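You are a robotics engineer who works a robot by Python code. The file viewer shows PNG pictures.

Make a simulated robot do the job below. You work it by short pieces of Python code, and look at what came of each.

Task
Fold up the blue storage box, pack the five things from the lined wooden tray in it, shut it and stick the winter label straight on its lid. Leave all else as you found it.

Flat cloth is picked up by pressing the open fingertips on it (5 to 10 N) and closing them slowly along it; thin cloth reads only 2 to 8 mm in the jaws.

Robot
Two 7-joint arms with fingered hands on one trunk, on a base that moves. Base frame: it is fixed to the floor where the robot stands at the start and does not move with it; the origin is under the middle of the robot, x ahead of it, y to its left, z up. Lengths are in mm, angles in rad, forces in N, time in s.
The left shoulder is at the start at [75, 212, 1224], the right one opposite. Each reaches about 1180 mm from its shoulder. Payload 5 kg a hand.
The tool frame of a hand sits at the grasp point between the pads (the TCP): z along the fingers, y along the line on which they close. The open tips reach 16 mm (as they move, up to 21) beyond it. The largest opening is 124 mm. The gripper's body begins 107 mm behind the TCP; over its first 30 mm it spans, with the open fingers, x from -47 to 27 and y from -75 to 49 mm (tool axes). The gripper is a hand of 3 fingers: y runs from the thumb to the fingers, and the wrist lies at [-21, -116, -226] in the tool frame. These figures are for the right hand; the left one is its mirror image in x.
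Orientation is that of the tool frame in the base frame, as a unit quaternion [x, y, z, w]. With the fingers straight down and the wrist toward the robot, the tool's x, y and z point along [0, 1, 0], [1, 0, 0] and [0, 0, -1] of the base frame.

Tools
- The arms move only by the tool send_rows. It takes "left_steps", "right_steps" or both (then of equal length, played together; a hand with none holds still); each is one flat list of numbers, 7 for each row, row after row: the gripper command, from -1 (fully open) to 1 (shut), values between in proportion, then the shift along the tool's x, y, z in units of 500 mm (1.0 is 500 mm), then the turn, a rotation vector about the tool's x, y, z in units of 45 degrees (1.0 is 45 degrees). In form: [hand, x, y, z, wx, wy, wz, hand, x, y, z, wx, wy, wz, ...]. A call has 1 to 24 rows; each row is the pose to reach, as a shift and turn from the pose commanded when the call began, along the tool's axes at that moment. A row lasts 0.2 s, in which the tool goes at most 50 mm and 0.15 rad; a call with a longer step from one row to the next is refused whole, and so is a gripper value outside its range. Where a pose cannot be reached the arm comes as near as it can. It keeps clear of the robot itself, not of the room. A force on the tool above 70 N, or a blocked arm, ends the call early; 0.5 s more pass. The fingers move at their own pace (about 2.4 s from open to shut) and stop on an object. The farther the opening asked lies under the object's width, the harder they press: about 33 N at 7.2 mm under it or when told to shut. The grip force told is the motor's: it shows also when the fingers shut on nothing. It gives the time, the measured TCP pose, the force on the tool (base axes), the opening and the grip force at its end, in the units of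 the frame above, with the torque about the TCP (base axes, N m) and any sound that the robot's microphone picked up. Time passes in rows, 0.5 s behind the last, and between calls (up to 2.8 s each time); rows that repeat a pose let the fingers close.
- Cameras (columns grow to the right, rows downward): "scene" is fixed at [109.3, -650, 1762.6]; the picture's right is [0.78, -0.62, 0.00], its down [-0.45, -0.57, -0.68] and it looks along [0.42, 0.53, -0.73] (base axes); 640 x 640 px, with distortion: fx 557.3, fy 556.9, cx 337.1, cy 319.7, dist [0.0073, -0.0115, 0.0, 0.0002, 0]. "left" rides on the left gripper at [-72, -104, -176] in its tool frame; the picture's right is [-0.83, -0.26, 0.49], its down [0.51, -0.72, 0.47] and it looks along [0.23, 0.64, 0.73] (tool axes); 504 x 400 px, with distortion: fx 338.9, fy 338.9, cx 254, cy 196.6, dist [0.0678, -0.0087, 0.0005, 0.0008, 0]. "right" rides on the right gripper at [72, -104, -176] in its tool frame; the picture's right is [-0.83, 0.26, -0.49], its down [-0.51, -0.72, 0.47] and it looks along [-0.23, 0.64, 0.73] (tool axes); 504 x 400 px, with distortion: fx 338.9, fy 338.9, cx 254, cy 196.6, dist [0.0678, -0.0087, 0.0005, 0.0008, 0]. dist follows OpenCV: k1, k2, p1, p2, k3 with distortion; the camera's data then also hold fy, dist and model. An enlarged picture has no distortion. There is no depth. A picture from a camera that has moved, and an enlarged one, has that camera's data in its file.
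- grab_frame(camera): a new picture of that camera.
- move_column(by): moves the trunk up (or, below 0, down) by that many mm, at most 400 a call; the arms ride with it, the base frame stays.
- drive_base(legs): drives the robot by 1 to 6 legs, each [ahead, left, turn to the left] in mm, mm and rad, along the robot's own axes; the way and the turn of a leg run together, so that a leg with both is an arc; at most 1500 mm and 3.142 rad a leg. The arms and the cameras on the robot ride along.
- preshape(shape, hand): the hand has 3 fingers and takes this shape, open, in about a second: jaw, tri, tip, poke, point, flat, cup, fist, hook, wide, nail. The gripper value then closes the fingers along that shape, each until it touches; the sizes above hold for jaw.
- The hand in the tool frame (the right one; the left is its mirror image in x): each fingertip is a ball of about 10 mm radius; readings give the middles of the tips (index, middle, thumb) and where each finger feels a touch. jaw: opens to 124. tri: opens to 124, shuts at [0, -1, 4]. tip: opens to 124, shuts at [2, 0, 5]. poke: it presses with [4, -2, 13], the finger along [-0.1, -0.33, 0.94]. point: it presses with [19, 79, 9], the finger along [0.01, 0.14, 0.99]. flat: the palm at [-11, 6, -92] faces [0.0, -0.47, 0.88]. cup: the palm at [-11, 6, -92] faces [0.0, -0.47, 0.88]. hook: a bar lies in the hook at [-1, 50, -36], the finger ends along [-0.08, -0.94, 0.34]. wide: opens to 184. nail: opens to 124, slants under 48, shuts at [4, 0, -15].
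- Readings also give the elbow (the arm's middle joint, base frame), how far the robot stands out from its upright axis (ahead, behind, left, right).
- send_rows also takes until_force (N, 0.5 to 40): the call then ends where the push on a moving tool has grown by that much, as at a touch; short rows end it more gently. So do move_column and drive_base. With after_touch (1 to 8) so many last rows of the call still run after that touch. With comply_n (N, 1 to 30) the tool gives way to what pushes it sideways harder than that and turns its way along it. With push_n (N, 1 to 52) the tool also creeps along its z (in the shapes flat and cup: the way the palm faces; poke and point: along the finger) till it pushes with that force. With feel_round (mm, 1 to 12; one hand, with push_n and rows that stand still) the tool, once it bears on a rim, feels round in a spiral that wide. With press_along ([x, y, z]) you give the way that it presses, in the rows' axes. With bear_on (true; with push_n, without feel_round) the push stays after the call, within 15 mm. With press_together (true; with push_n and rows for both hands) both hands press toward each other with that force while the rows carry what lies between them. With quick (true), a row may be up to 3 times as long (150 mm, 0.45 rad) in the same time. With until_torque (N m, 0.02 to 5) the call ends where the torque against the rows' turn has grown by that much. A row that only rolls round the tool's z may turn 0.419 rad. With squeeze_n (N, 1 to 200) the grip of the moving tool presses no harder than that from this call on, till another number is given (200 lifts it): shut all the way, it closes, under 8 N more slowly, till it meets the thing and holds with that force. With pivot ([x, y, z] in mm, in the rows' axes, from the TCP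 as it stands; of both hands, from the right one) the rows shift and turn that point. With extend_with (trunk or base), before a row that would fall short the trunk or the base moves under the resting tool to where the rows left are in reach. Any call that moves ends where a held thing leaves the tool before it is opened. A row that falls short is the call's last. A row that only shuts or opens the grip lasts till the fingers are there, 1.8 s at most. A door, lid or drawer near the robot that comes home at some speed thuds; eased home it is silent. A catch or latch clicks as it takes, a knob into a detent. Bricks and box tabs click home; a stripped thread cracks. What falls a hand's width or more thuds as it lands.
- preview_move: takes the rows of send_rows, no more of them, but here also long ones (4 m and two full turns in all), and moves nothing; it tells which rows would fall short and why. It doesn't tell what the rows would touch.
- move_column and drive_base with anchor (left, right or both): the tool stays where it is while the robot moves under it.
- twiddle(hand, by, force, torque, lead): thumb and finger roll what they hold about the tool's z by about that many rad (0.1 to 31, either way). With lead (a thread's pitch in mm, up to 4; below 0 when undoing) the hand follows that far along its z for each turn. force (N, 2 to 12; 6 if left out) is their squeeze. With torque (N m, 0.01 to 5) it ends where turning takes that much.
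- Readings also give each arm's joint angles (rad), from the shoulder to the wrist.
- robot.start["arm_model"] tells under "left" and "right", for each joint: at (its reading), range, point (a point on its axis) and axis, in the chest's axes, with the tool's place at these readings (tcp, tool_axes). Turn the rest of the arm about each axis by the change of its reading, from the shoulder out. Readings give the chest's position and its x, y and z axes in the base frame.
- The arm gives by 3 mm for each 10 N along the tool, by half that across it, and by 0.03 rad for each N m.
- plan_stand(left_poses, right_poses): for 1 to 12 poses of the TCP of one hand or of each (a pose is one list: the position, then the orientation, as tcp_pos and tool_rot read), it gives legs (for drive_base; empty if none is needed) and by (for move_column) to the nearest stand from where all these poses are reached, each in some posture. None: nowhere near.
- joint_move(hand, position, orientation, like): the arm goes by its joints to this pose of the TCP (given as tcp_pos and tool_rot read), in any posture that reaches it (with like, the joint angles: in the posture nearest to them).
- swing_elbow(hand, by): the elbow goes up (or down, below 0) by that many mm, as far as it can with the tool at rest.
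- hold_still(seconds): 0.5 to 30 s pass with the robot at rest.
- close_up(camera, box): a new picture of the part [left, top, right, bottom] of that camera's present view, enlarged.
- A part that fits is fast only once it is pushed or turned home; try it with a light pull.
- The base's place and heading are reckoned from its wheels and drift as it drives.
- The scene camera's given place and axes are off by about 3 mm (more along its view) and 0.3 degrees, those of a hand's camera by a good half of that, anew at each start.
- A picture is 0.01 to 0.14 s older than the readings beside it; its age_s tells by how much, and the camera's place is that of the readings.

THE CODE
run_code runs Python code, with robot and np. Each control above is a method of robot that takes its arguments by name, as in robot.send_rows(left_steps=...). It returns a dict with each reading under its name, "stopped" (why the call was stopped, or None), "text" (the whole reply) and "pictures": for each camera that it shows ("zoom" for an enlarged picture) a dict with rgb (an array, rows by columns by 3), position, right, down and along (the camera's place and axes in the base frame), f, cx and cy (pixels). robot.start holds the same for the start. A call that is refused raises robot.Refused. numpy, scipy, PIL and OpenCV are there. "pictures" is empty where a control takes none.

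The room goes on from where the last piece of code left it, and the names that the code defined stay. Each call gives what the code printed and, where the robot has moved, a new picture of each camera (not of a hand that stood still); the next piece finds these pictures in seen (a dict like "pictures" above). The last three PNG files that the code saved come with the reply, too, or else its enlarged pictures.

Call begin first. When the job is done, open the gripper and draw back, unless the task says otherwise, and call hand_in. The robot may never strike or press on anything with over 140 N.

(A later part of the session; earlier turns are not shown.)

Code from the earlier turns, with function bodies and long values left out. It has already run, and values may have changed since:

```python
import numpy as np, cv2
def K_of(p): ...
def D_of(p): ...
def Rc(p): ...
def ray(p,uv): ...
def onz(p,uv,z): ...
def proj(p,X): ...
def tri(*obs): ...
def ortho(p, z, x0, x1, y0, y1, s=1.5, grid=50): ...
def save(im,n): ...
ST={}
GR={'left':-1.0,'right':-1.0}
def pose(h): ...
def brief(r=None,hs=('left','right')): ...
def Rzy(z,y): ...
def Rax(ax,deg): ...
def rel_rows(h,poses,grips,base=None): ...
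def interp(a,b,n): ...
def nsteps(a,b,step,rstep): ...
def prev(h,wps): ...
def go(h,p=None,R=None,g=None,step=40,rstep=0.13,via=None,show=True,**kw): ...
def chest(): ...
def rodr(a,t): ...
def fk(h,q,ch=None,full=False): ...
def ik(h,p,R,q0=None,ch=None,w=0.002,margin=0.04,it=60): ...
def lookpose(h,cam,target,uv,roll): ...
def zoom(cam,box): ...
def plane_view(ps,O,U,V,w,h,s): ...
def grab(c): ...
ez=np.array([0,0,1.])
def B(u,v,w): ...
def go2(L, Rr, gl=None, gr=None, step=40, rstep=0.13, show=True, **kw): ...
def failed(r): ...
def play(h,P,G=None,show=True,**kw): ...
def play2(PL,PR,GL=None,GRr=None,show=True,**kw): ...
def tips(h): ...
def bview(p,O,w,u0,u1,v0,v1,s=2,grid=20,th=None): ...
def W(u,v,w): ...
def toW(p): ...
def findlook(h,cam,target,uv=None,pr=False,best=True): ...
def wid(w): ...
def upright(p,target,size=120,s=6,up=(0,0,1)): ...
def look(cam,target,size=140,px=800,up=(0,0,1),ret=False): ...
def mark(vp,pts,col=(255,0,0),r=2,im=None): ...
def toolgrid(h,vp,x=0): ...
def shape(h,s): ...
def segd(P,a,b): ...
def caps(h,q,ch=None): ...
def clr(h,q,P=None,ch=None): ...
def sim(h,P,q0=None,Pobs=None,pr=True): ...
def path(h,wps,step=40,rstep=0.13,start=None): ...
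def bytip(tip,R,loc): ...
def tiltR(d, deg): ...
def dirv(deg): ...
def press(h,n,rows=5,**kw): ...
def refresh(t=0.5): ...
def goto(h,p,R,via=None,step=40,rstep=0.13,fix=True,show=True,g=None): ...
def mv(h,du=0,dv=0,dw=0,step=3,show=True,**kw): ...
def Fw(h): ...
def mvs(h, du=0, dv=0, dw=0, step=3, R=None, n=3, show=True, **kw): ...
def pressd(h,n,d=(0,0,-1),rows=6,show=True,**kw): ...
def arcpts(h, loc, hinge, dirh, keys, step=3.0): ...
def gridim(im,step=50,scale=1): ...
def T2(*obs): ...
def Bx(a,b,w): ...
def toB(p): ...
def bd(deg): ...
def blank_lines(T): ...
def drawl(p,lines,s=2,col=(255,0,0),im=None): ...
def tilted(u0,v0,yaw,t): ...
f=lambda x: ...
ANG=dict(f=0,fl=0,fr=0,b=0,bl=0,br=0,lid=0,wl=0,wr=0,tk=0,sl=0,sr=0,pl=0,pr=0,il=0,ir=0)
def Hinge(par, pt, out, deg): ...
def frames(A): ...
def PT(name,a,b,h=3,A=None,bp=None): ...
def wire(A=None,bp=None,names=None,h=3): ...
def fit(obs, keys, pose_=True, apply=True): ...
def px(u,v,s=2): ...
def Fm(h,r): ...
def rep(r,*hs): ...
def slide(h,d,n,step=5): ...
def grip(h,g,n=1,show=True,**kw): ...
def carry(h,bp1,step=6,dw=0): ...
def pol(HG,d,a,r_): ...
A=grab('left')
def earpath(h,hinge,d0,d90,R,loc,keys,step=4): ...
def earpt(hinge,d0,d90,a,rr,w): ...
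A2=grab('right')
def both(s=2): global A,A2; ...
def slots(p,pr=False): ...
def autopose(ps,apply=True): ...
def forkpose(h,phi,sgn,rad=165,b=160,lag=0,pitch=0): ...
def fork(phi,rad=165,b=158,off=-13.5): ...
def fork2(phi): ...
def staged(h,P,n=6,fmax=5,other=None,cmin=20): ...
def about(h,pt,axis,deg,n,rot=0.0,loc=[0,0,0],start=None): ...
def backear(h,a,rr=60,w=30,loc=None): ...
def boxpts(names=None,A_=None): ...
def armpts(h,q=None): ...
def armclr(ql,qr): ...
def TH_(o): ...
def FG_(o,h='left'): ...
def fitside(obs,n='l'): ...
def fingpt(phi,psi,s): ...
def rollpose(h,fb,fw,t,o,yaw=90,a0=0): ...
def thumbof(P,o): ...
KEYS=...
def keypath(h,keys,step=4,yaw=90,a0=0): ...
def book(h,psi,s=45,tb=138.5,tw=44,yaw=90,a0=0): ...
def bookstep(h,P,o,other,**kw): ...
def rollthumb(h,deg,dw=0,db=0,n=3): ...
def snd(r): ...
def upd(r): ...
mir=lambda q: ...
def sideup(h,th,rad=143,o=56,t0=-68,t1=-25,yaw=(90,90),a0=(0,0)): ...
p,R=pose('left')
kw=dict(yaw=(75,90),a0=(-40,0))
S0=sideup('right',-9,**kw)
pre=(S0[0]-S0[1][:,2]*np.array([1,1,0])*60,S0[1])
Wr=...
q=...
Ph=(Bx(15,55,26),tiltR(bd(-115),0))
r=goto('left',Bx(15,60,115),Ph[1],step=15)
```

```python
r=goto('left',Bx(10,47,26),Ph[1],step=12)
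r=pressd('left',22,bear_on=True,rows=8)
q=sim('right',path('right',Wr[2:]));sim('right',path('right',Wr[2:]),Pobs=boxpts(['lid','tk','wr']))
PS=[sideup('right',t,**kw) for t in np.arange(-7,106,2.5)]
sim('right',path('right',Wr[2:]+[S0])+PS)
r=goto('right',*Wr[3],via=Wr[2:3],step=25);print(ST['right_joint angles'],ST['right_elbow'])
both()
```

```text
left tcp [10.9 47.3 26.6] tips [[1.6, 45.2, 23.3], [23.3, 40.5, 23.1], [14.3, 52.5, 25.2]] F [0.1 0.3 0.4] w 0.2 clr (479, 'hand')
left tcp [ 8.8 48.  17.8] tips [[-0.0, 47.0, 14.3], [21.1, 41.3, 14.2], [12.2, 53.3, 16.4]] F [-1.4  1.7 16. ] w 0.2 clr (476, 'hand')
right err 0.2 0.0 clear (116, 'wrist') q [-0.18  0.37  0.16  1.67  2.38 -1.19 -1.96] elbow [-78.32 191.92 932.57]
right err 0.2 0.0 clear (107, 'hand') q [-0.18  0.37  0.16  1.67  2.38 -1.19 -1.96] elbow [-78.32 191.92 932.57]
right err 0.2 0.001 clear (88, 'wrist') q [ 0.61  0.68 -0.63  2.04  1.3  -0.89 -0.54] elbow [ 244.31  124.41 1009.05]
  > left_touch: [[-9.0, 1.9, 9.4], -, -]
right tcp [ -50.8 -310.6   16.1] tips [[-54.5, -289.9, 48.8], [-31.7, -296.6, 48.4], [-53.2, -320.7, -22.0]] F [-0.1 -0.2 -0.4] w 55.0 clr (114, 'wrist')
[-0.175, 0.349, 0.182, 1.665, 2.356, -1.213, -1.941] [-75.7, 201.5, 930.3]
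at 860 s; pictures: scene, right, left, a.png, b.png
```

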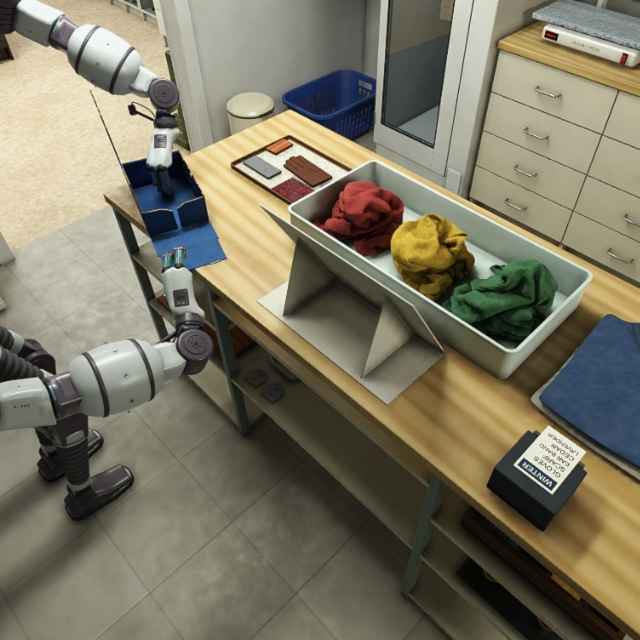

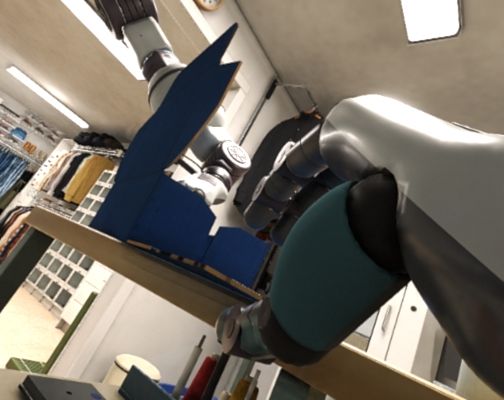

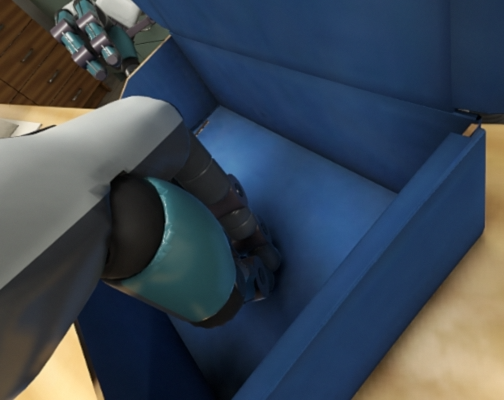

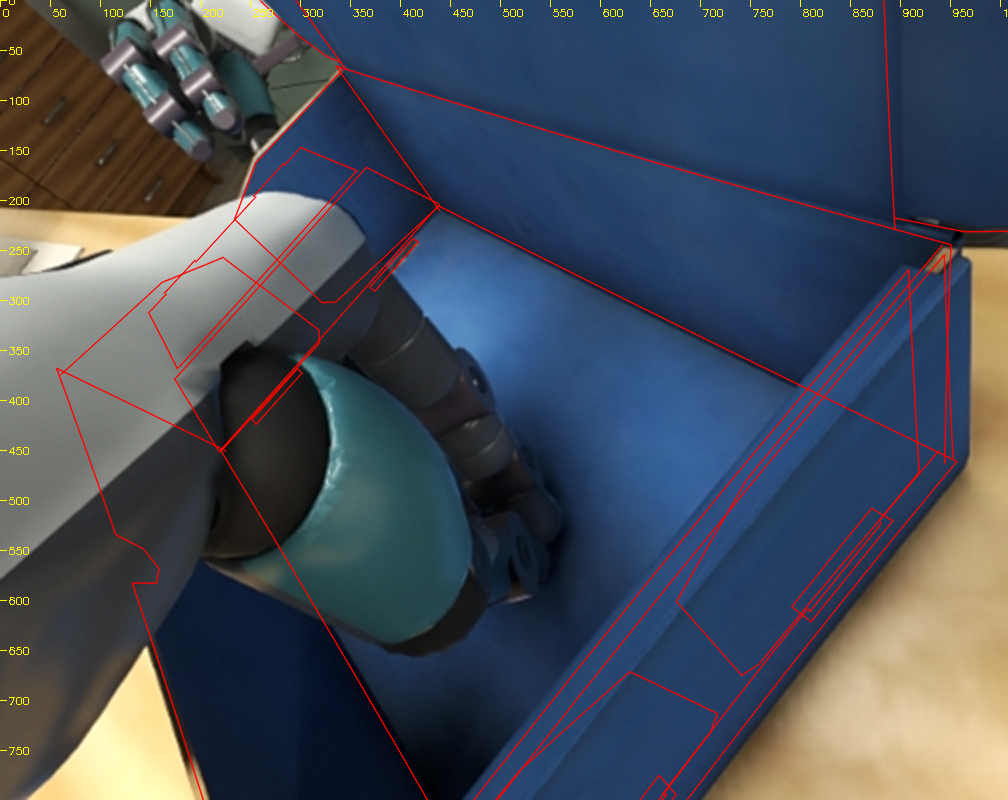

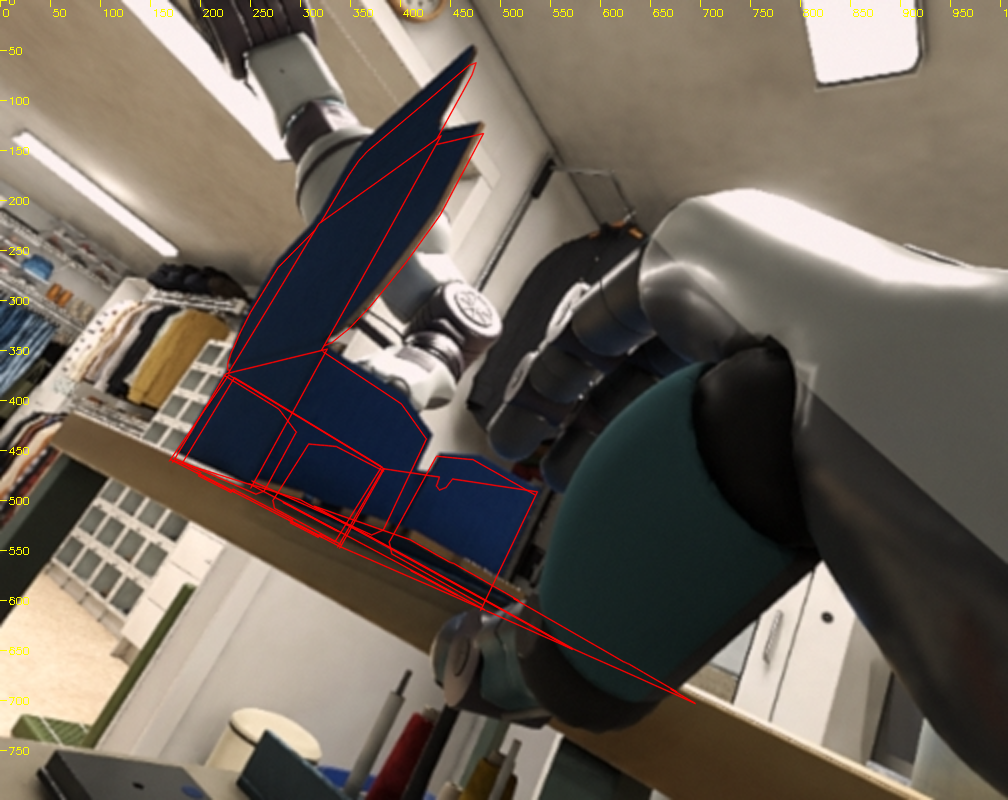

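```python
kw=dict(yaw=(75,90),a0=(-45,0))
S0=sideup('right',-9,**kw);PS=[sideup('right',t,**kw) for t in np.arange(-7,106,2.5)]
r,ok=staged('right',path('right',[S0],step=4),n=5,fmax=3,other='left')
if ok:
    r,ok=staged('right',PS[:24],n=6,fmax=4,other='left')
    ANG['sr']=50;ANG['pr']=7;ANG['ir']=7
both()
```

```text
5 / 14 F [ 0.1  0.4 -0.1] [] [-3.4  2.3 21.2] 108
10 / 14 F [ 0.3 -0.1  0.1] [] [-3.7  1.6 21.4] 101
14 / 14 F [ 0.3  0.6 -0.4] [] [-3.1  2.  21.6] 101
6 / 24 F [ 0.3  0.2 -0.3] ['right_touch: [-, -, [1.1, -28.9, 2.7]]'] [-2.8  2.  21.4] 103
12 / 24 F [-0.5  0.1 -0.7] ['right_touch: [-, -, [0.9, -29.4, 3.6]]'] [-3.6  2.2 21.2] 112
18 / 24 F [-0.5 -0.6 -1.1] ['right_touch: [-, -, [0.9, -29.3, 5.1]]'] [-2.6  2.  21.2] 110
24 / 24 F [-0.2 -0.2 -0.3] ['right_touch: [-, -, [0.7, -30.3, 6.7]]'] [-2.8  2.2 21.3] 103
at 872 s; pictures: scene, right, a.png, b.png
```

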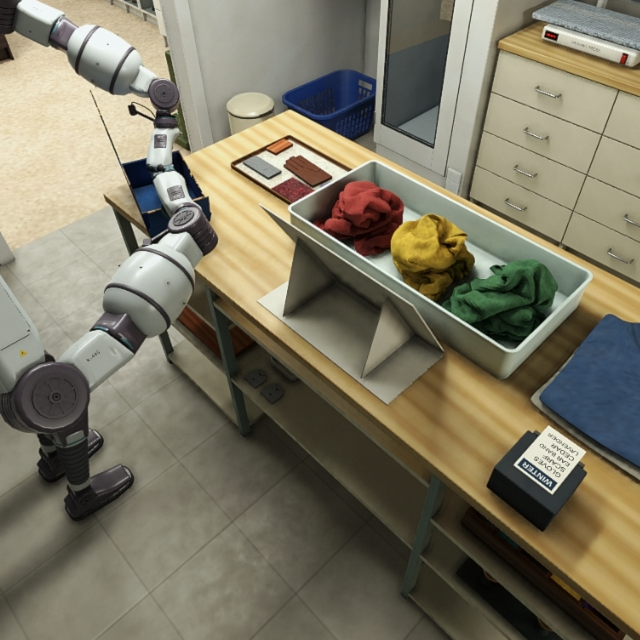

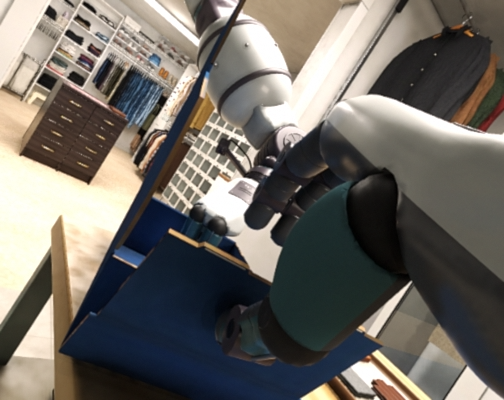

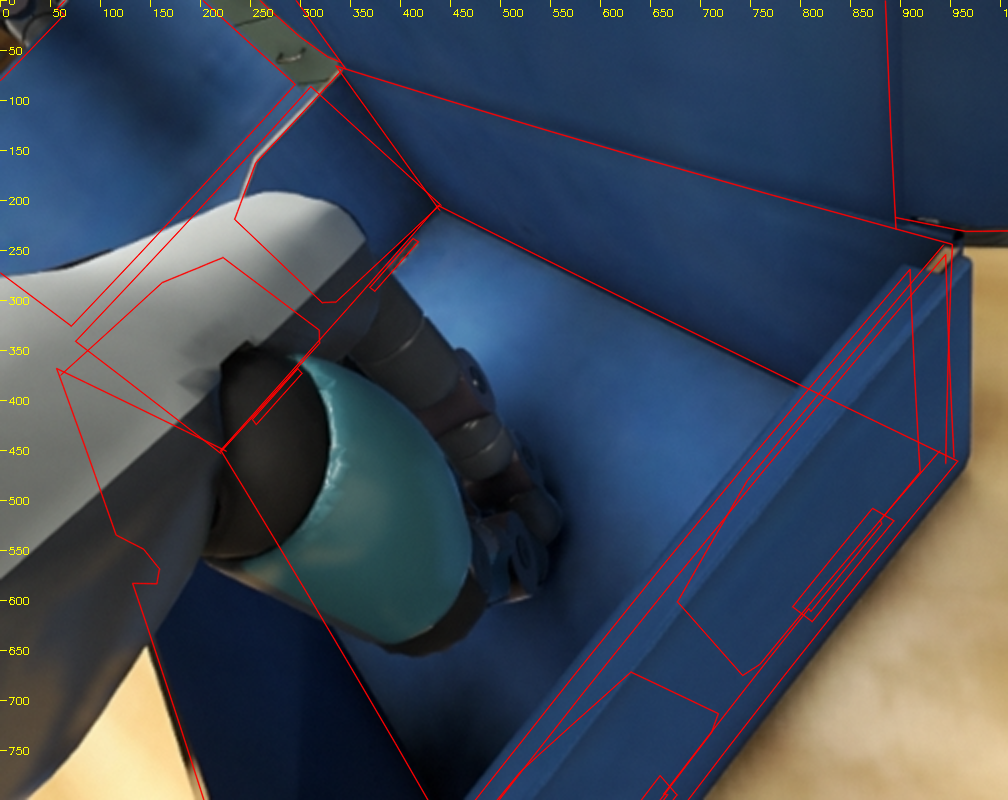

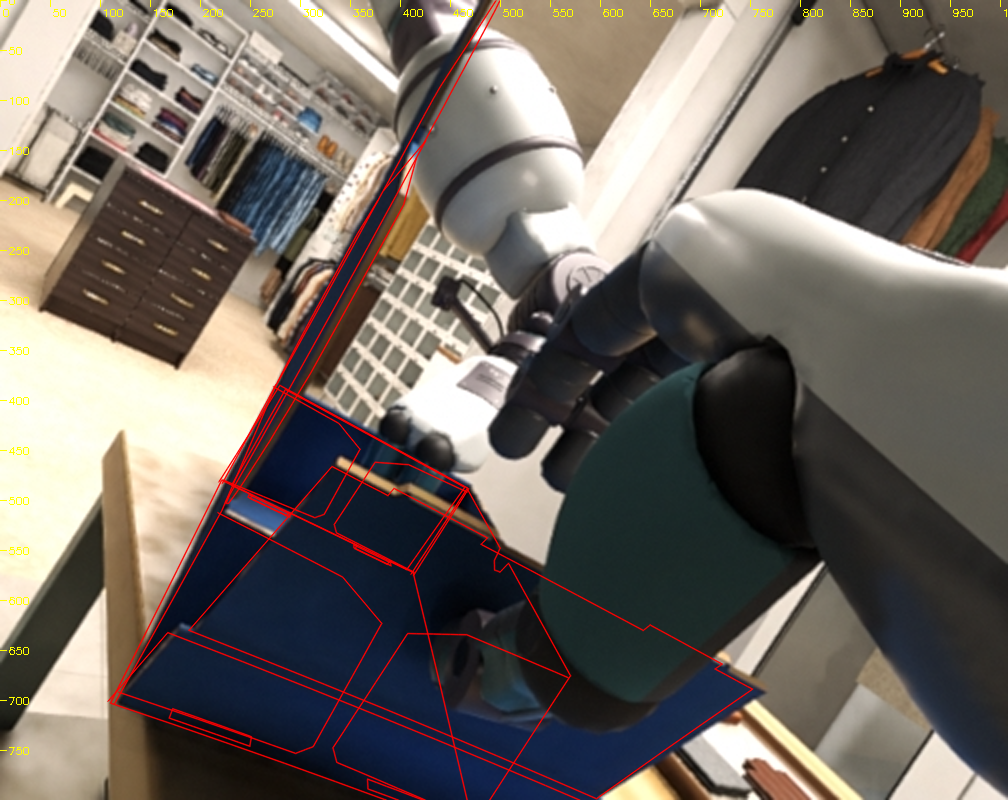

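```python
r,ok=staged('right',PS[24:],n=4,fmax=5,other='left')
ANG['sr']=90;ANG['pr']=ANG['ir']=23;ANG['fr']=90;ANG['br']=90
A2=grab('right');save(gridim(drawl(A2,wire())),'c.png')
if ok:
    PBk=[sideup('right',t) for t in np.arange(102,47,-3.5)]
    r,ok=staged('right',PBk,n=8,fmax=5,other='left');rep(r,'right')
    ANG['sr']=65;ANG['pr']=ANG['ir']=6.5
both()
```

```text
4 / 22 F [-0.7 -0.3 -0.2] ['right_touch: [-, -, [0.3, -30.1, 8.5]]'] [-2.9  1.8 21.4] 88
8 / 22 F [-0.8 -0.3 -0.5] ['right_touch: [-, -, [0.0, -30.1, 8.4]]'] [-3.   2.2 21.5] 91
12 / 22 F [-0.4 -0.7 -0.3] ['right_touch: [-, -, [0.3, -31.4, 10.0]]'] [-3.   1.7 21.4] 106
16 / 22 F [-0.1 -1.1 -0.5] ['right_touch: [-, -, [0.0, -31.8, 10.9]]'] [-2.4  1.4 21.3] 105
20 / 22 F [-1.3 -2.2  0.5] ['right_touch: [-, -, [-0.7, -34.7, 11.8]]'] [-2.6  1.8 21.1] 111
22 / 22 F [-0.1 -1.8  1.5] ['right_touch: [-, -, [3.3, -42.1, 16.2]]'] [-2.7  1.9 21.2] 116
8 / 16 F [-0.7 -1.1  0.3] [] [-3.   2.  20.8] 102
16 / 16 F [ 0.1 -0.5 -0.4] [] [-3.6  2.1 21.1] 74
right tcp [  -0.1 -196.9  142.6] tips [[-9.0, -167.3, 166.2], [14.8, -168.1, 166.0], [-0.4, -220.9, 112.9]] F [ 0.1 -0.5 -0.4] w 55.9 clr (74, 'wrist')
at 885 s; pictures: scene, right, c.png, a.png, b.png
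```

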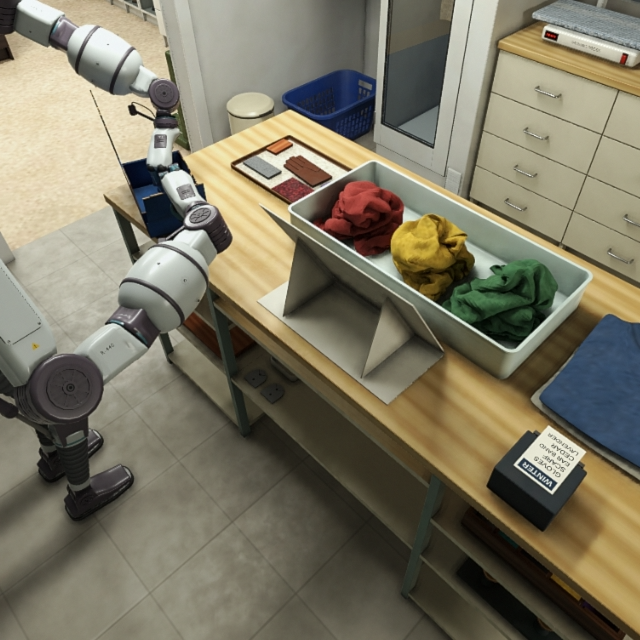

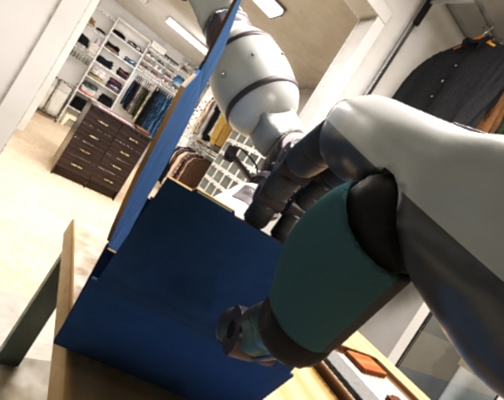

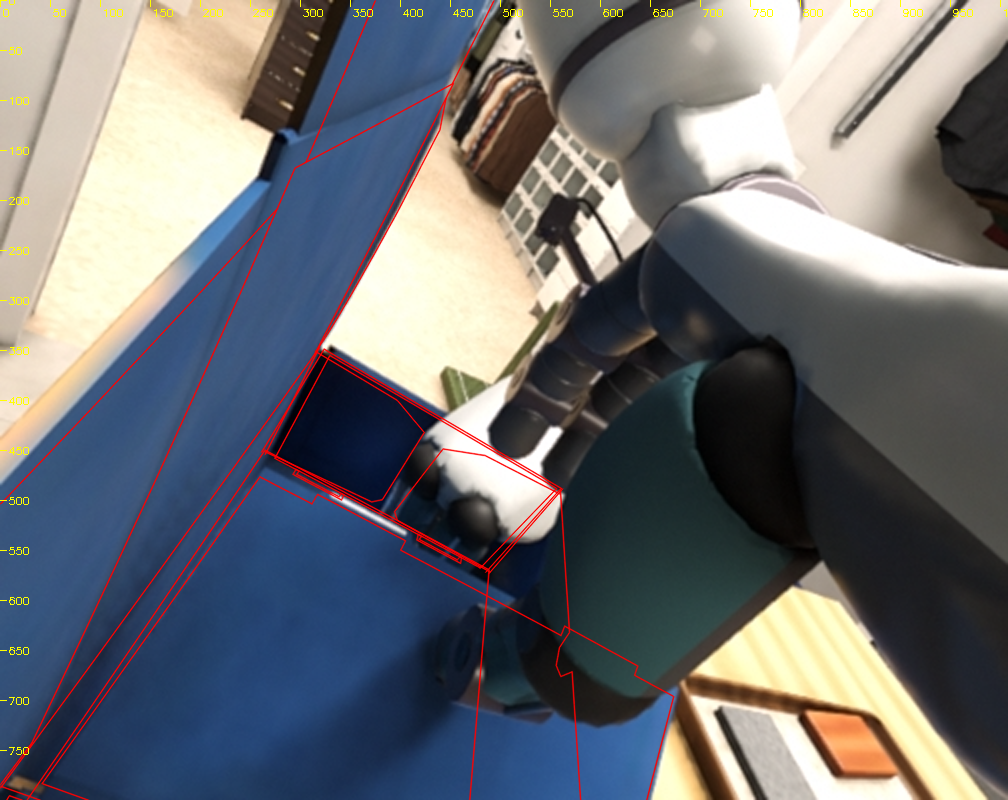

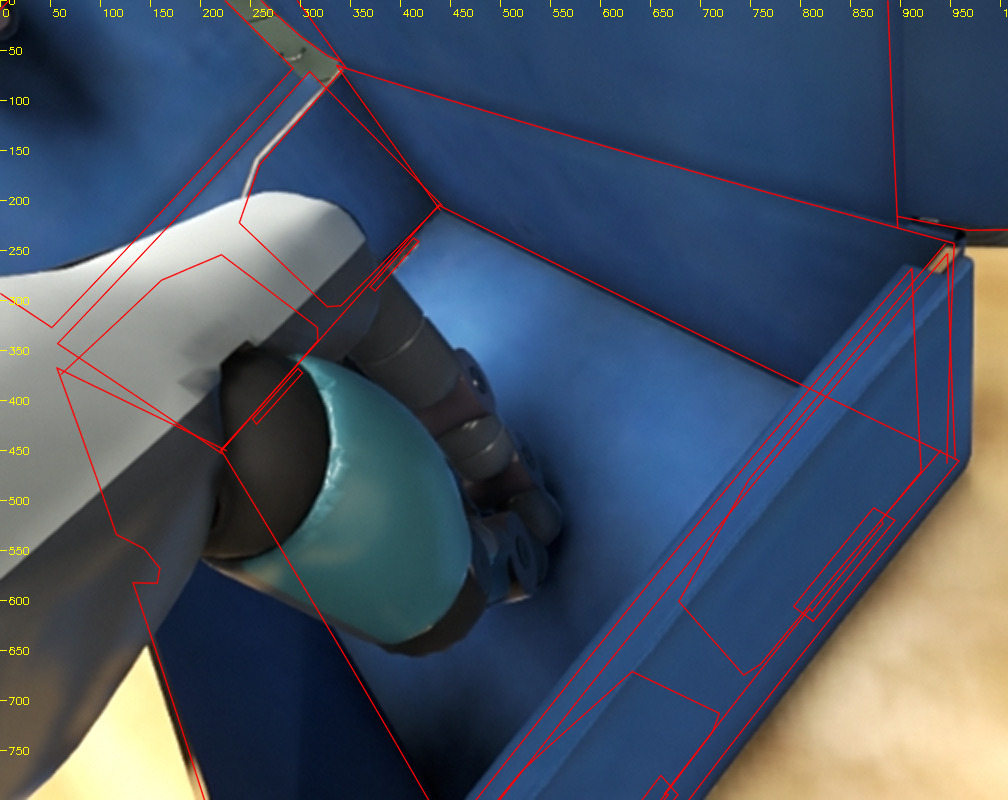

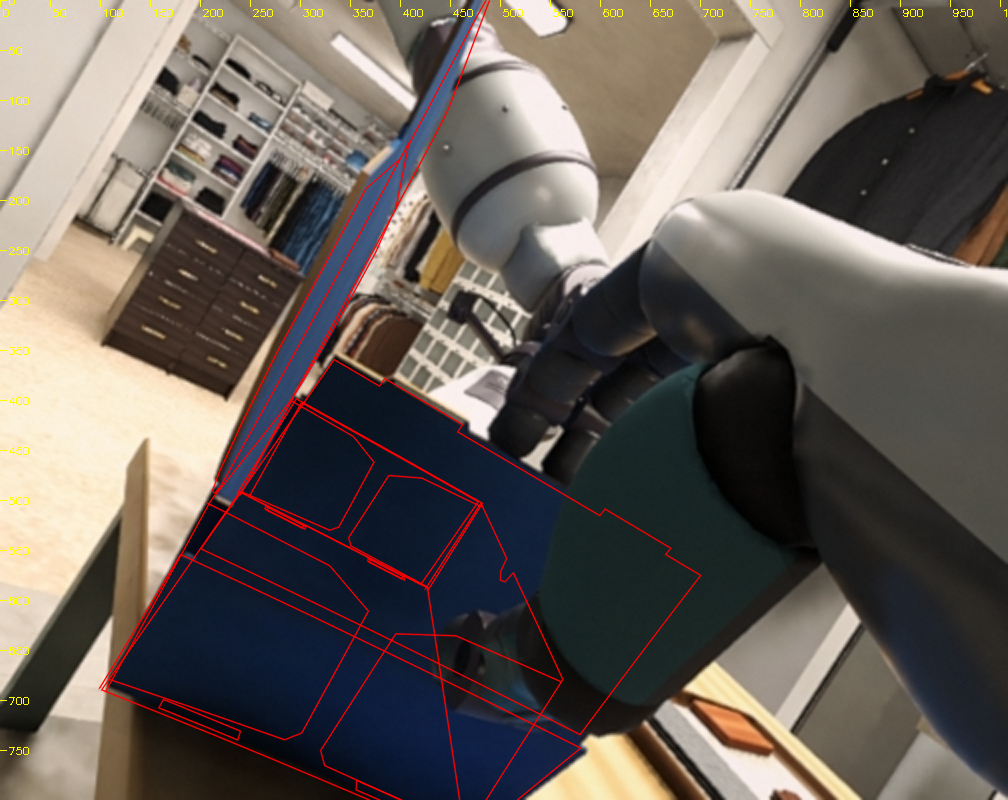

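```python
p,R=pose('right')
K0=rollpose('right',*fingpt(*KEYS[0][:3]),-58,56,yaw=80)
Wr=[(p+ez*26+bd(-90)*3,R),(p+ez*24+bd(-90)*50,tiltR(bd(82),-48)),K0]
PR1=keypath('right',KEYS[:2],yaw=83)+keypath('right',KEYS[1:3],yaw=87)+keypath('right',KEYS[2:6])
Pall=path('right',Wr)+PR1
q=sim('right',Pall);sim('right',Pall,Pobs=boxpts(['lid','tk','wr']));print(armclr(ST['left_joint angles'],q),len(PR1))
r=goto('right',*K0,via=Wr[:2],step=12)
r,ok=staged('right',PR1,n=7,fmax=7,other='left')
rep(r,'right')
ANG['sr']=90;ANG['pr']=ANG['ir']=45
both()
```

```text
right err 0.1 0.0 clear (67, 'wrist') q [ 0.26  0.62 -0.37  1.88  1.8  -0.8  -1.25] elbow [123.4  129.14 959.44]
right err 0.1 0.0 clear (55, 'hand') q [ 0.26  0.62 -0.37  1.88  1.8  -0.8  -1.25] elbow [123.4  129.14 959.44]
(129, 'hand', 'hand') 42
right tcp [  -5.6 -232.    91.2] tips [[-10.1, -206.5, 120.3], [13.3, -211.2, 119.8], [-9.1, -249.3, 57.3]] F [ 0.2  0.3 -0.2] w 55.9 clr (79, 'wrist')
7 / 42 F [ 0.1 -0.1  0.5] [] [-3.7  2.  21.2] 81
14 / 42 F [-0.3 -0.3  0.2] [] [-3.1  1.2 21.7] 73
21 / 42 F [-0.4  0.  -0.2] ['right_touch: [[13.5, 38.8, 15.7], -, -]'] [-2.1  0.9 21.2] 93
28 / 42 F [-0.6 -1.2  0.4] ['right_touch: [[12.3, 40.7, 15.5], -, -]'] [-2.1  0.7 21. ] 101
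35 / 42 F [-0.6 -1.8  1.5] ['right_touch: [-, [-14.4, 35.1, 16.7], -]'] [-1.2  0.5 20.9] 118
42 / 42 F [-0.4 -2.   4. ] ['right_touch: [-, [-18.6, 35.7, 15.3], [0.5, -32.6, 9.3]]'] [-1.7  1.  23.1] 120
  > right_touch: [-, [-18.6, 35.7, 15.3], [0.5, -32.6, 9.3]]
right tcp [  -0.3 -111.9   79. ] tips [[-8.0, -79.1, 100.2], [14.7, -80.5, 100.2], [-0.8, -139.0, 50.3]] F [-0.4 -2.   4. ] w 57.1 clr (120, 'fore2')
at 902 s; pictures: scene, right, a.png, b.png
```

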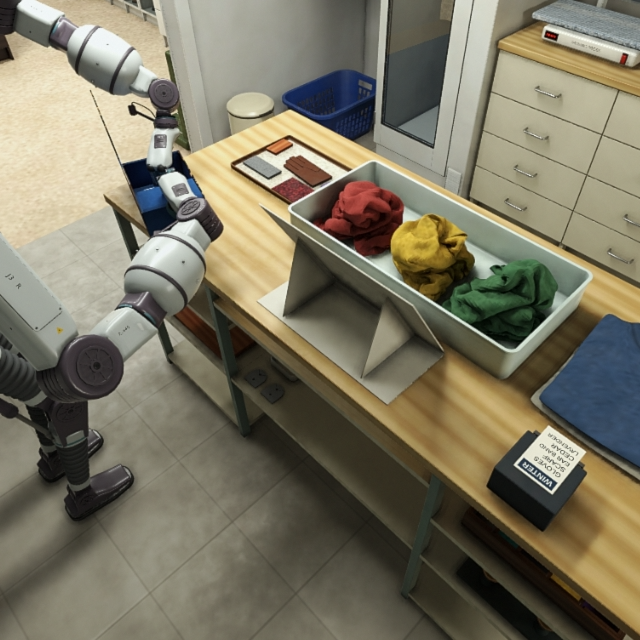

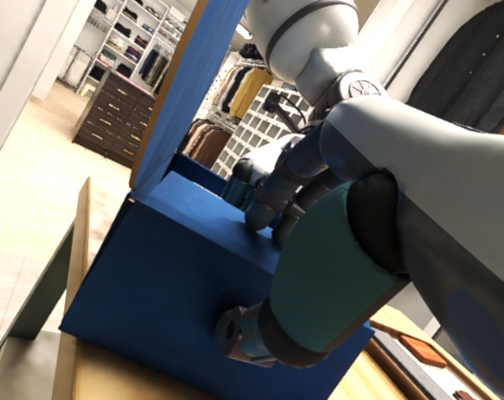

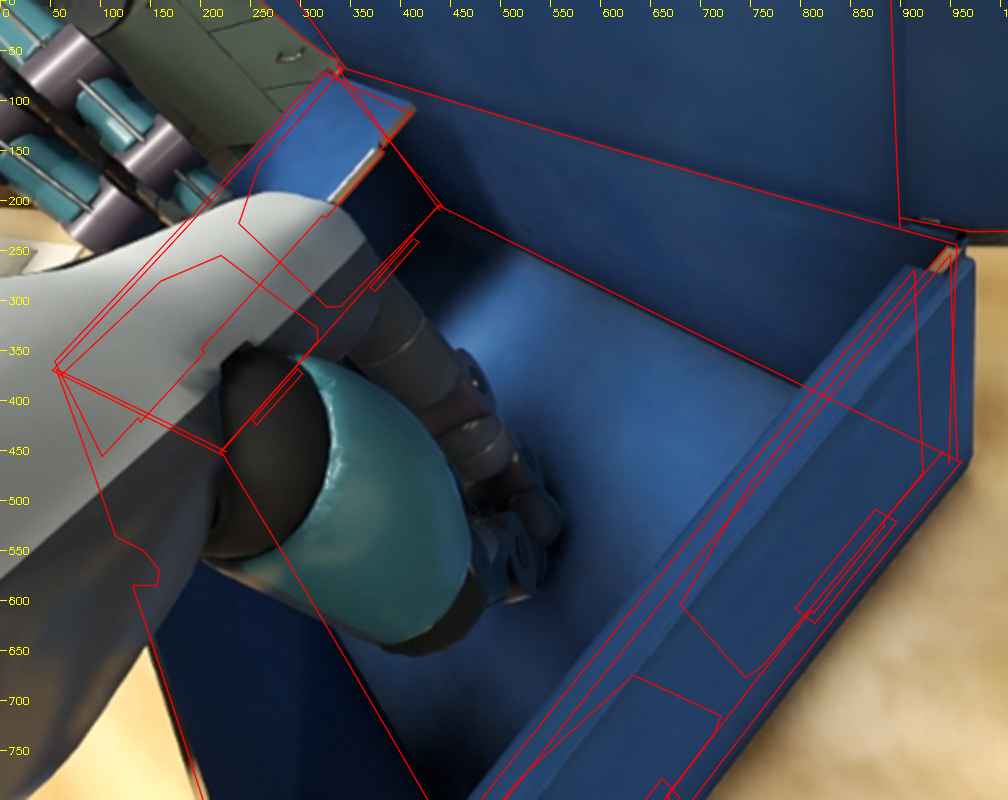

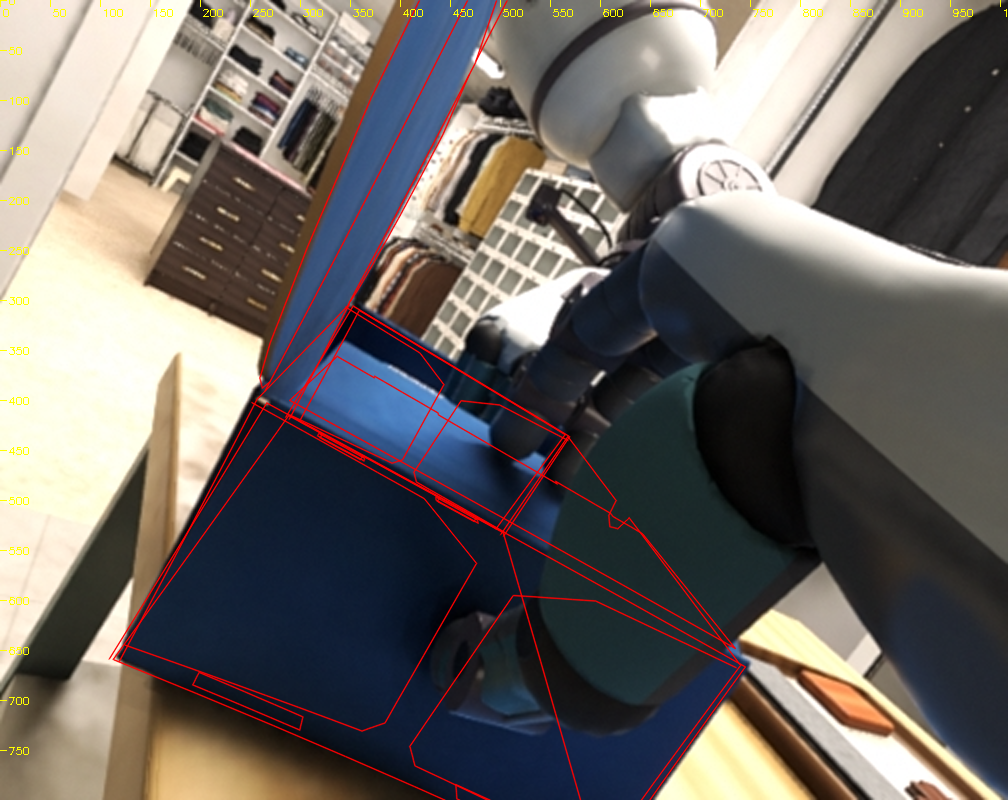

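```python
steps=((100,42,49),(110,45,47),(120,48,44),(130,52,40),(140,56,34),(150,59,28),(160,61,24))
for ps,s,tw in steps:
    P,o,t=book('right',ps,s,tw=tw,tb=139);q,e,a=ik('right',*P);print(ps,round(o,1),round(t,1),armclr(ST['left_joint angles'],q),clr('right',q,boxpts(['lid','tk','wr'])))
for ps,s,tw in steps:
    P,o,t=book('right',ps,s,tw=tw,tb=139);r,ok=bookstep('right',P,o,'left',squeeze_n=33)
    if not ok: break
ANG['pr']=ANG['ir']=ps/2
print(clr('right',ST['right_joint angles'],boxpts(['lid','tk','wr'])),ST['right_joint angles'])
both()
```

```text
100 54.0 -37.2 (121, 'hand', 'hand') (60, 'hand')
110 52.9 -31.3 (109, 'hand', 'hand') (61, 'hand')
120 50.9 -25.9 (98, 'hand', 'hand') (59, 'hand')
130 48.4 -20.5 (87, 'hand', 'hand') (57, 'hand')
140 44.7 -16.8 (79, 'hand', 'hand') (53, 'cam')
150 38.6 -14.2 (75, 'hand', 'hand') (49, 'cam')
160 30.2 -11.3 (72, 'hand', 'hand') (45, 'cam')
o 54.0 w 55.5 gf 0.1 F [-1.5 -3.3  3.6] [-2.2  1.4 22.6] [[-78.3, 93.3], [-78.4, 92.1], [-139.3, 49.0]] ['right_touch: [-, [-21.5, 34.1, 16.3], [-0.2, -31.3, 9.0]]']
o 52.9 w 52.6 gf 1.7 F [-1.  -4.1  2.6] [-2.2  1.5 22.6] [[-75.6, 83.1], [-75.7, 84.5], [-139.4, 47.9]] ['right_touch: [[9.3, 27.8, 11.7], [-20.2, 32.1, 14.3], [0.6, -30.2, 8.4]]']
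o 50.9 w 50.7 gf 2.2 F [-1.3 -2.1  1.5] [-2.2  0.8 22.7] [[-75.5, 72.9], [-74.8, 74.0], [-140.7, 42.0]] ['right_touch: [[8.2, 28.7, 10.0], [-16.8, 29.1, 12.7], [1.2, -29.4, 7.0]]']
o 48.4 w 49.0 gf 1.8 F [-0.1 -0.8  1.5] [-1.8  0.2 22.4] [[-75.1, 63.7], [-74.8, 62.3], [-140.4, 39.5]] ['right_touch: [[8.9, 27.2, 9.7], [-16.0, 28.0, 10.9], [-0.1, -26.3, 6.9]]']
o 44.7 w 45.8 gf 6.5 F [-1.1 -0.6 -0.1] [-2.2  0.5 22.4] [[-76.4, 51.4], [-76.0, 50.9], [-140.3, 31.4]] ['right_touch: [[8.8, 25.0, 8.9], [-15.1, 25.1, 9.4], [0.7, -25.2, 6.1]]']
o 38.6 w 33.0 gf 3.2 F [-1.8 -8.8  2.9] [-1.5  2.6 22.9] [[-90.5, 38.5], [-89.2, 38.9], [-139.3, 28.2]] ['right_touch: [[7.4, 16.6, 6.1], [-15.0, 16.0, 6.0], [0.6, -17.8, 5.0]]']
o 30.2 w 26.6 gf 8.0 F [-1.4 -4.9 -0.1] [-1.9  1.7 22.5] [[-96.0, 30.7], [-94.5, 30.4], [-136.9, 24.0]] ['right_touch: [[8.2, 12.8, 5.6], [-15.5, 12.9, 4.1], [1.4, -13.4, 3.7]]']
(46, 'cam') [0.517, 0.696, -0.661, 1.944, 1.169, -0.977, -0.599]
at 917 s; pictures: scene, right, a.png, b.png
```

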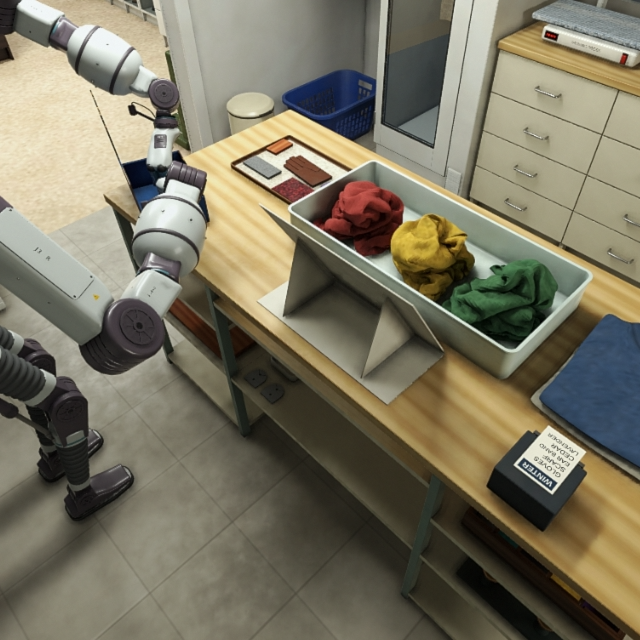

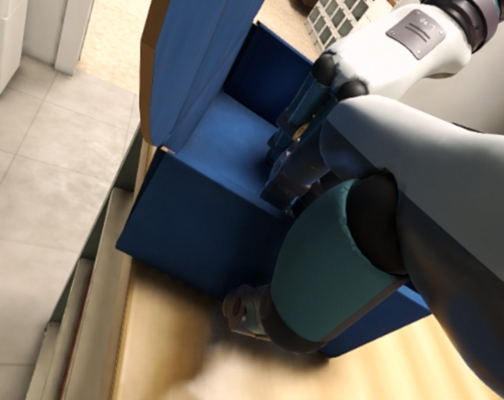

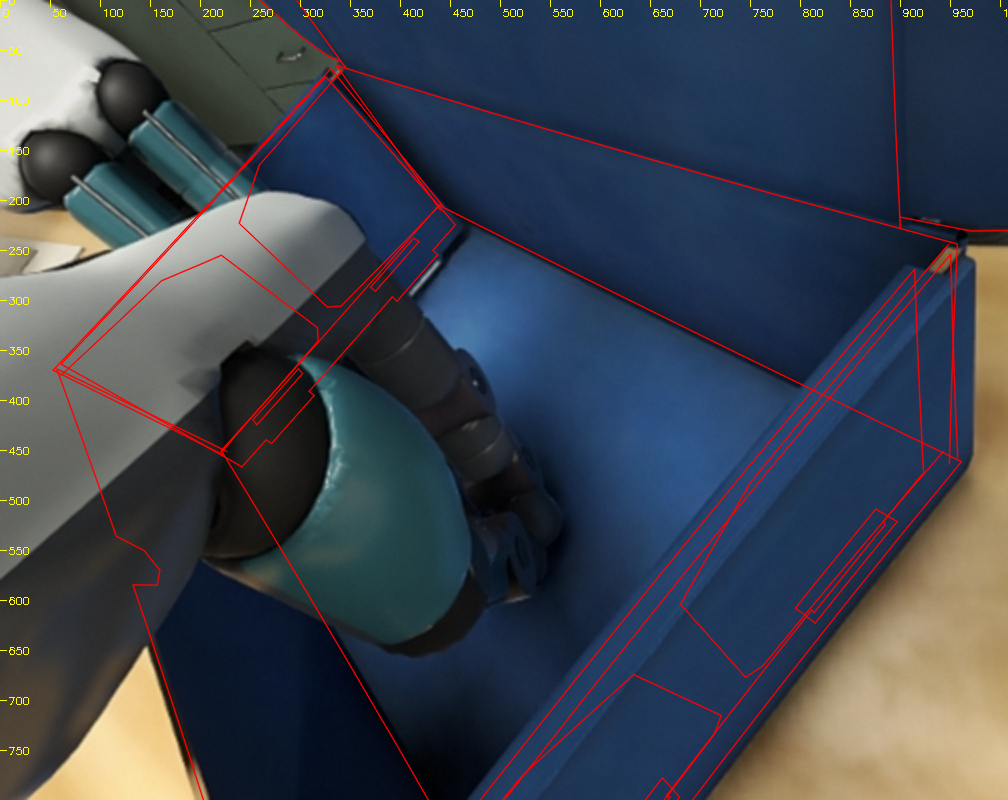

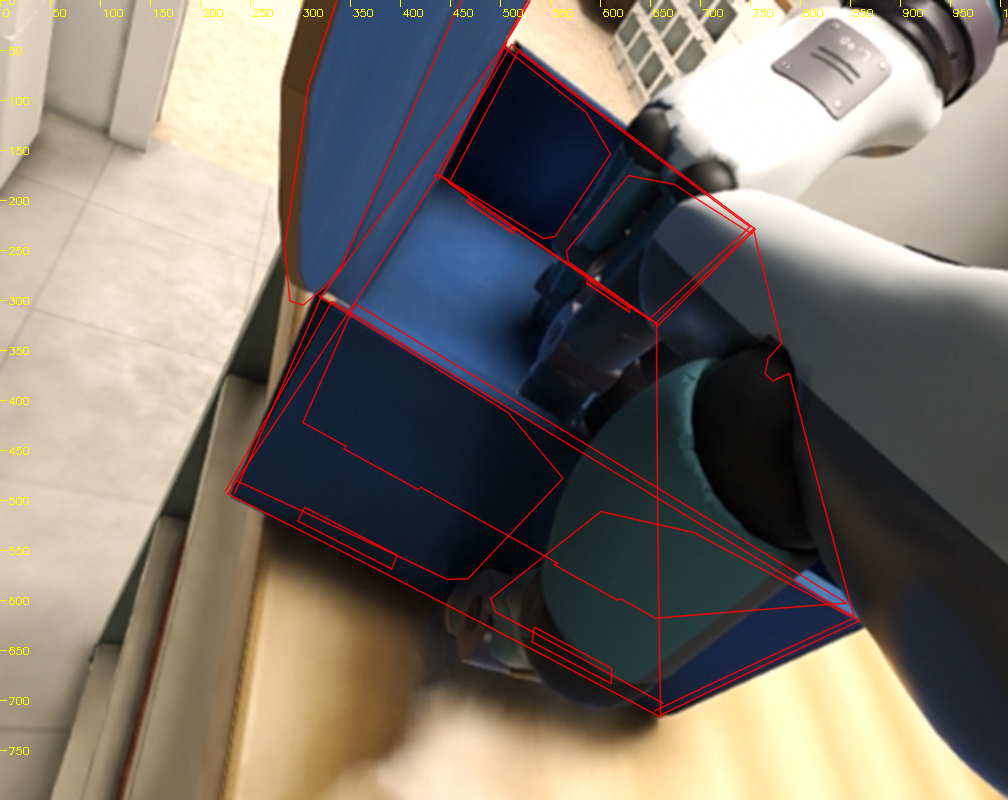

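```python
def pinchstep(h,o,db,roll,dw,other):
    sg=1 if h=='left' else -1
    p,R=pose(h);t=tips(h)[2];Q=Rax(bd(0),-sg*roll);P=(t+Q@(p-t)+ez*dw+bd(90*sg)*db,Q@R)
    GR[h]=wid(o) if o>0 else 1.0
    r=play(h,[P]*4,show=False);F=Fm(h,r)
    print('o',o,'w',ST[h+'_grip_width'],'gf',ST[h+'_grip_force'],'F',F.round(1),Fm(other,r).round(1),toB(tips(h))[:,1:].round(1).tolist(),r.get(h+'_touch'),r['stopped'])
    return np.linalg.norm(F)<14 and not failed(r)
ok=pinchstep('right',20,3.5,0,0.5,'left')
if ok: ok=pinchstep('right',13,2.5,2,0.5,'left')
if ok: ok=pinchstep('right',0,2.0,2,0.5,'left')
z=zoom('left',[160,85,250,157]);im=np.clip(z['rgb'].astype(float)*2.0,0,255).astype(np.uint8);save(cv2.resize(im,None,fx=2,fy=2,interpolation=cv2.INTER_CUBIC),'z.png')
```

```text
o 20 w 23.5 gf 17.9 F [-1.3 -3.   0.4] [-2.2  0.7 22.4] [[-98.6, 30.6], [-98.2, 31.3], [-138.1, 24.3]] [[8.0, 12.1, 5.4], [-15.8, 11.6, 5.2], [0.3, -13.6, 3.7]] None
o 13 w 18.1 gf 25.5 F [-0.5 -2.9  0.2] [-2.6  1.3 22.6] [[-106.4, 30.8], [-105.4, 31.6], [-139.6, 25.1]] [[8.7, 8.9, 2.5], [-16.3, 9.3, 2.2], [0.7, -10.5, 3.4]] None
o 0 w 11.2 gf 33.6 F [-1.2 -4.6 -0.7] [-1.6  1.7 22.2] [[-113.5, 31.7], [-113.8, 31.6], [-137.8, 26.1]] [[9.5, 4.0, 0.3], [-14.4, 3.8, 1.5], [1.1, -7.4, 2.8]] None
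at 921 s; pictures: scene, right, z.png
```

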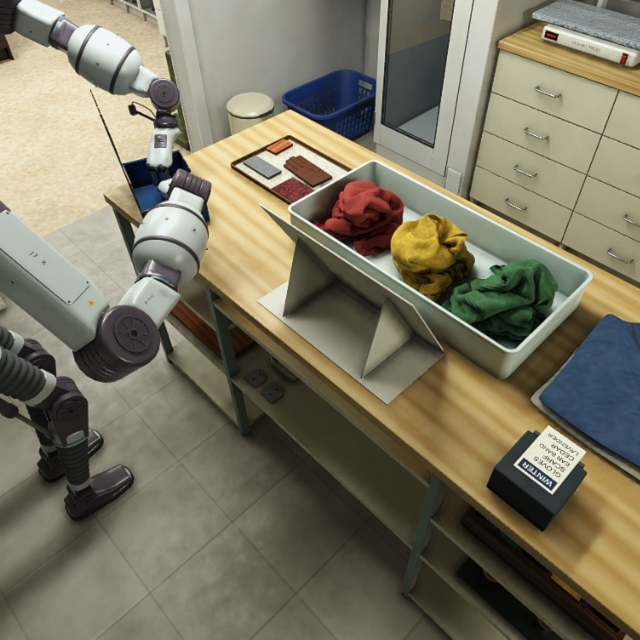

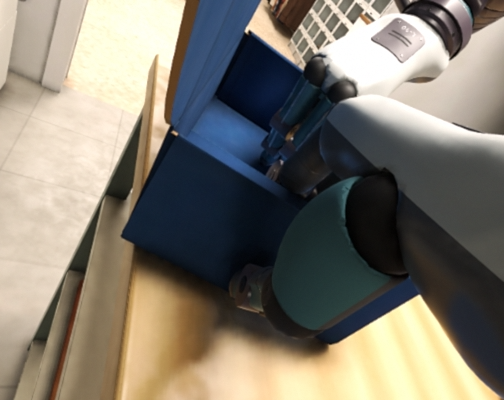

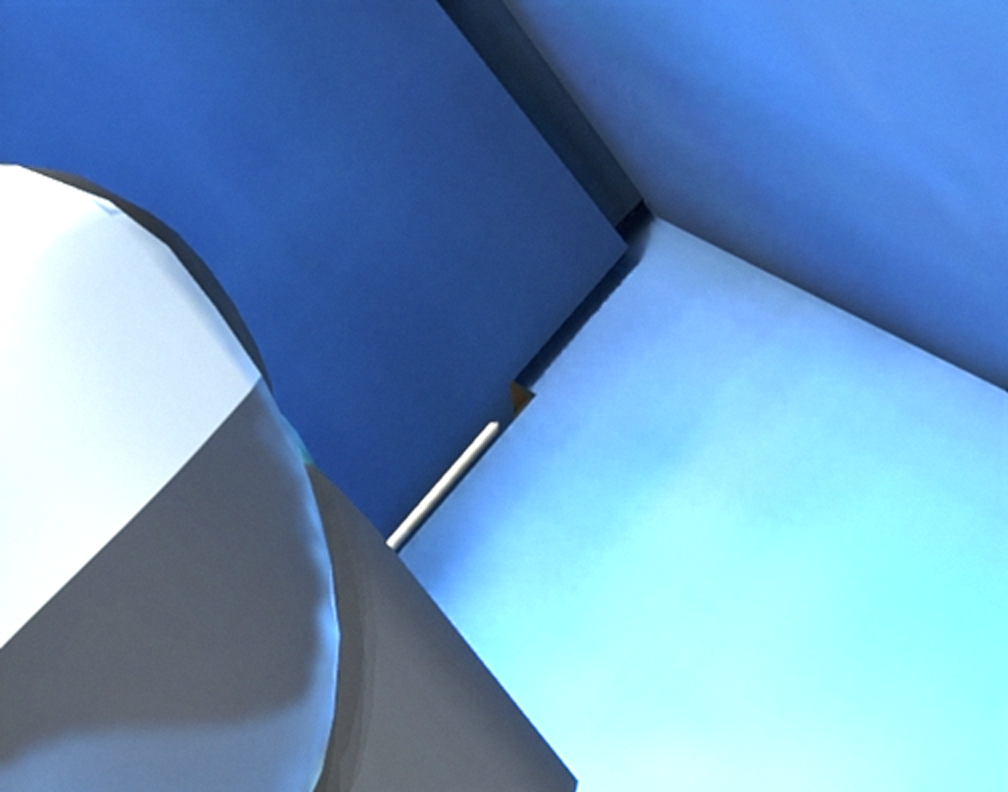

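```python
r=rollthumb('right',-5,db=1.0)
r=rollthumb('right',-5,db=0.5,dw=-1)
r=grip('right',1.0,n=3,squeeze_n=8)
r=mvs('right',dw=-7,step=2)
r=grip('right',1.0,n=4,squeeze_n=33)
z=zoom('left',[160,85,250,157]);im=np.clip(z['rgb'].astype(float)*2.0,0,255).astype(np.uint8);save(cv2.resize(im,None,fx=2,fy=2,interpolation=cv2.INTER_CUBIC),'z.png')
r=mvs('right',dw=1.5,show=False)
r=grip('right',wid(28),n=5)
z=zoom('left',[160,85,250,157]);im=np.clip(z['rgb'].astype(float)*2.0,0,255).astype(np.uint8);save(cv2.resize(im,None,fx=2,fy=2,interpolation=cv2.INTER_CUBIC),'z1.png')
```

```text
> right_touch: [[10.1, 4.4, 2.2], [-15.3, 4.0, 1.9], [1.0, -6.2, 3.7]]
right tcp [  -2.  -125.7   30.7] tips [[-11.9, -114.1, 29.3], [13.4, -114.5, 29.1], [-2.8, -138.2, 26.9]] F [ 0.7 -3.7  0.1] w 9.5 clr (120, 'fore2')
   gf 32.6 tilt -9.9
SOUND heard: click, click
  > right_touch: [[10.1, 3.8, 2.7], [-14.0, 3.6, 1.6], [0.8, -6.2, 2.6]]
  > heard: click, click
right tcp [  -2.1 -125.2   30.4] tips [[-12.0, -113.8, 28.1], [12.6, -114.2, 28.9], [-2.9, -138.0, 27.6]] F [ 0.6 -3.2  0.1] w 9.4 clr (120, 'fore2')
   gf 32.8 tilt -5.3
  > right_touch: [[7.4, 2.9, 3.0], [-14.2, 4.3, 1.8], [1.0, -6.3, 4.3]]
right tcp [  -1.9 -124.    31.3] tips [[-10.0, -111.5, 28.3], [13.2, -112.7, 29.8], [-2.9, -139.2, 27.7]] F [ 0.6 -2.6  0.4] w 10.1 clr (120, 'fore2')
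  gf 8.7
SOUND heard: click, click
  > right_touch: [[7.7, 4.0, 4.2], [-14.9, 4.1, 2.1], [1.2, -6.4, 4.0]]
  > heard: click, click
right tcp [  -1.5 -124.2   27.6] tips [[-9.6, -111.6, 24.7], [12.8, -112.2, 25.7], [-2.5, -137.6, 23.0]] F [-0.1 -3.6  6.9] w 9.7 clr (120, 'fore2')
  > right_touch: [[7.1, 4.1, 3.1], [-15.5, 3.3, 2.9], [0.9, -6.1, 4.4]]
right tcp [  -1.9 -124.4   27.5] tips [[-8.2, -114.0, 24.4], [12.3, -113.4, 25.6], [-2.8, -137.9, 22.8]] F [-0.7 -3.7  6.2] w 6.4 clr (120, 'fore2')
  gf 32.9
right tcp [  -1.5 -124.7   27.9] tips [[-10.7, -101.2, 24.9], [13.3, -100.6, 24.5], [-0.6, -149.3, 22.7]] F [-0.1  0.1  0. ] w 29.2 clr (120, 'fore2')
  gf 0.2
at 931 s; pictures: scene, right, z.png, z1.png
```

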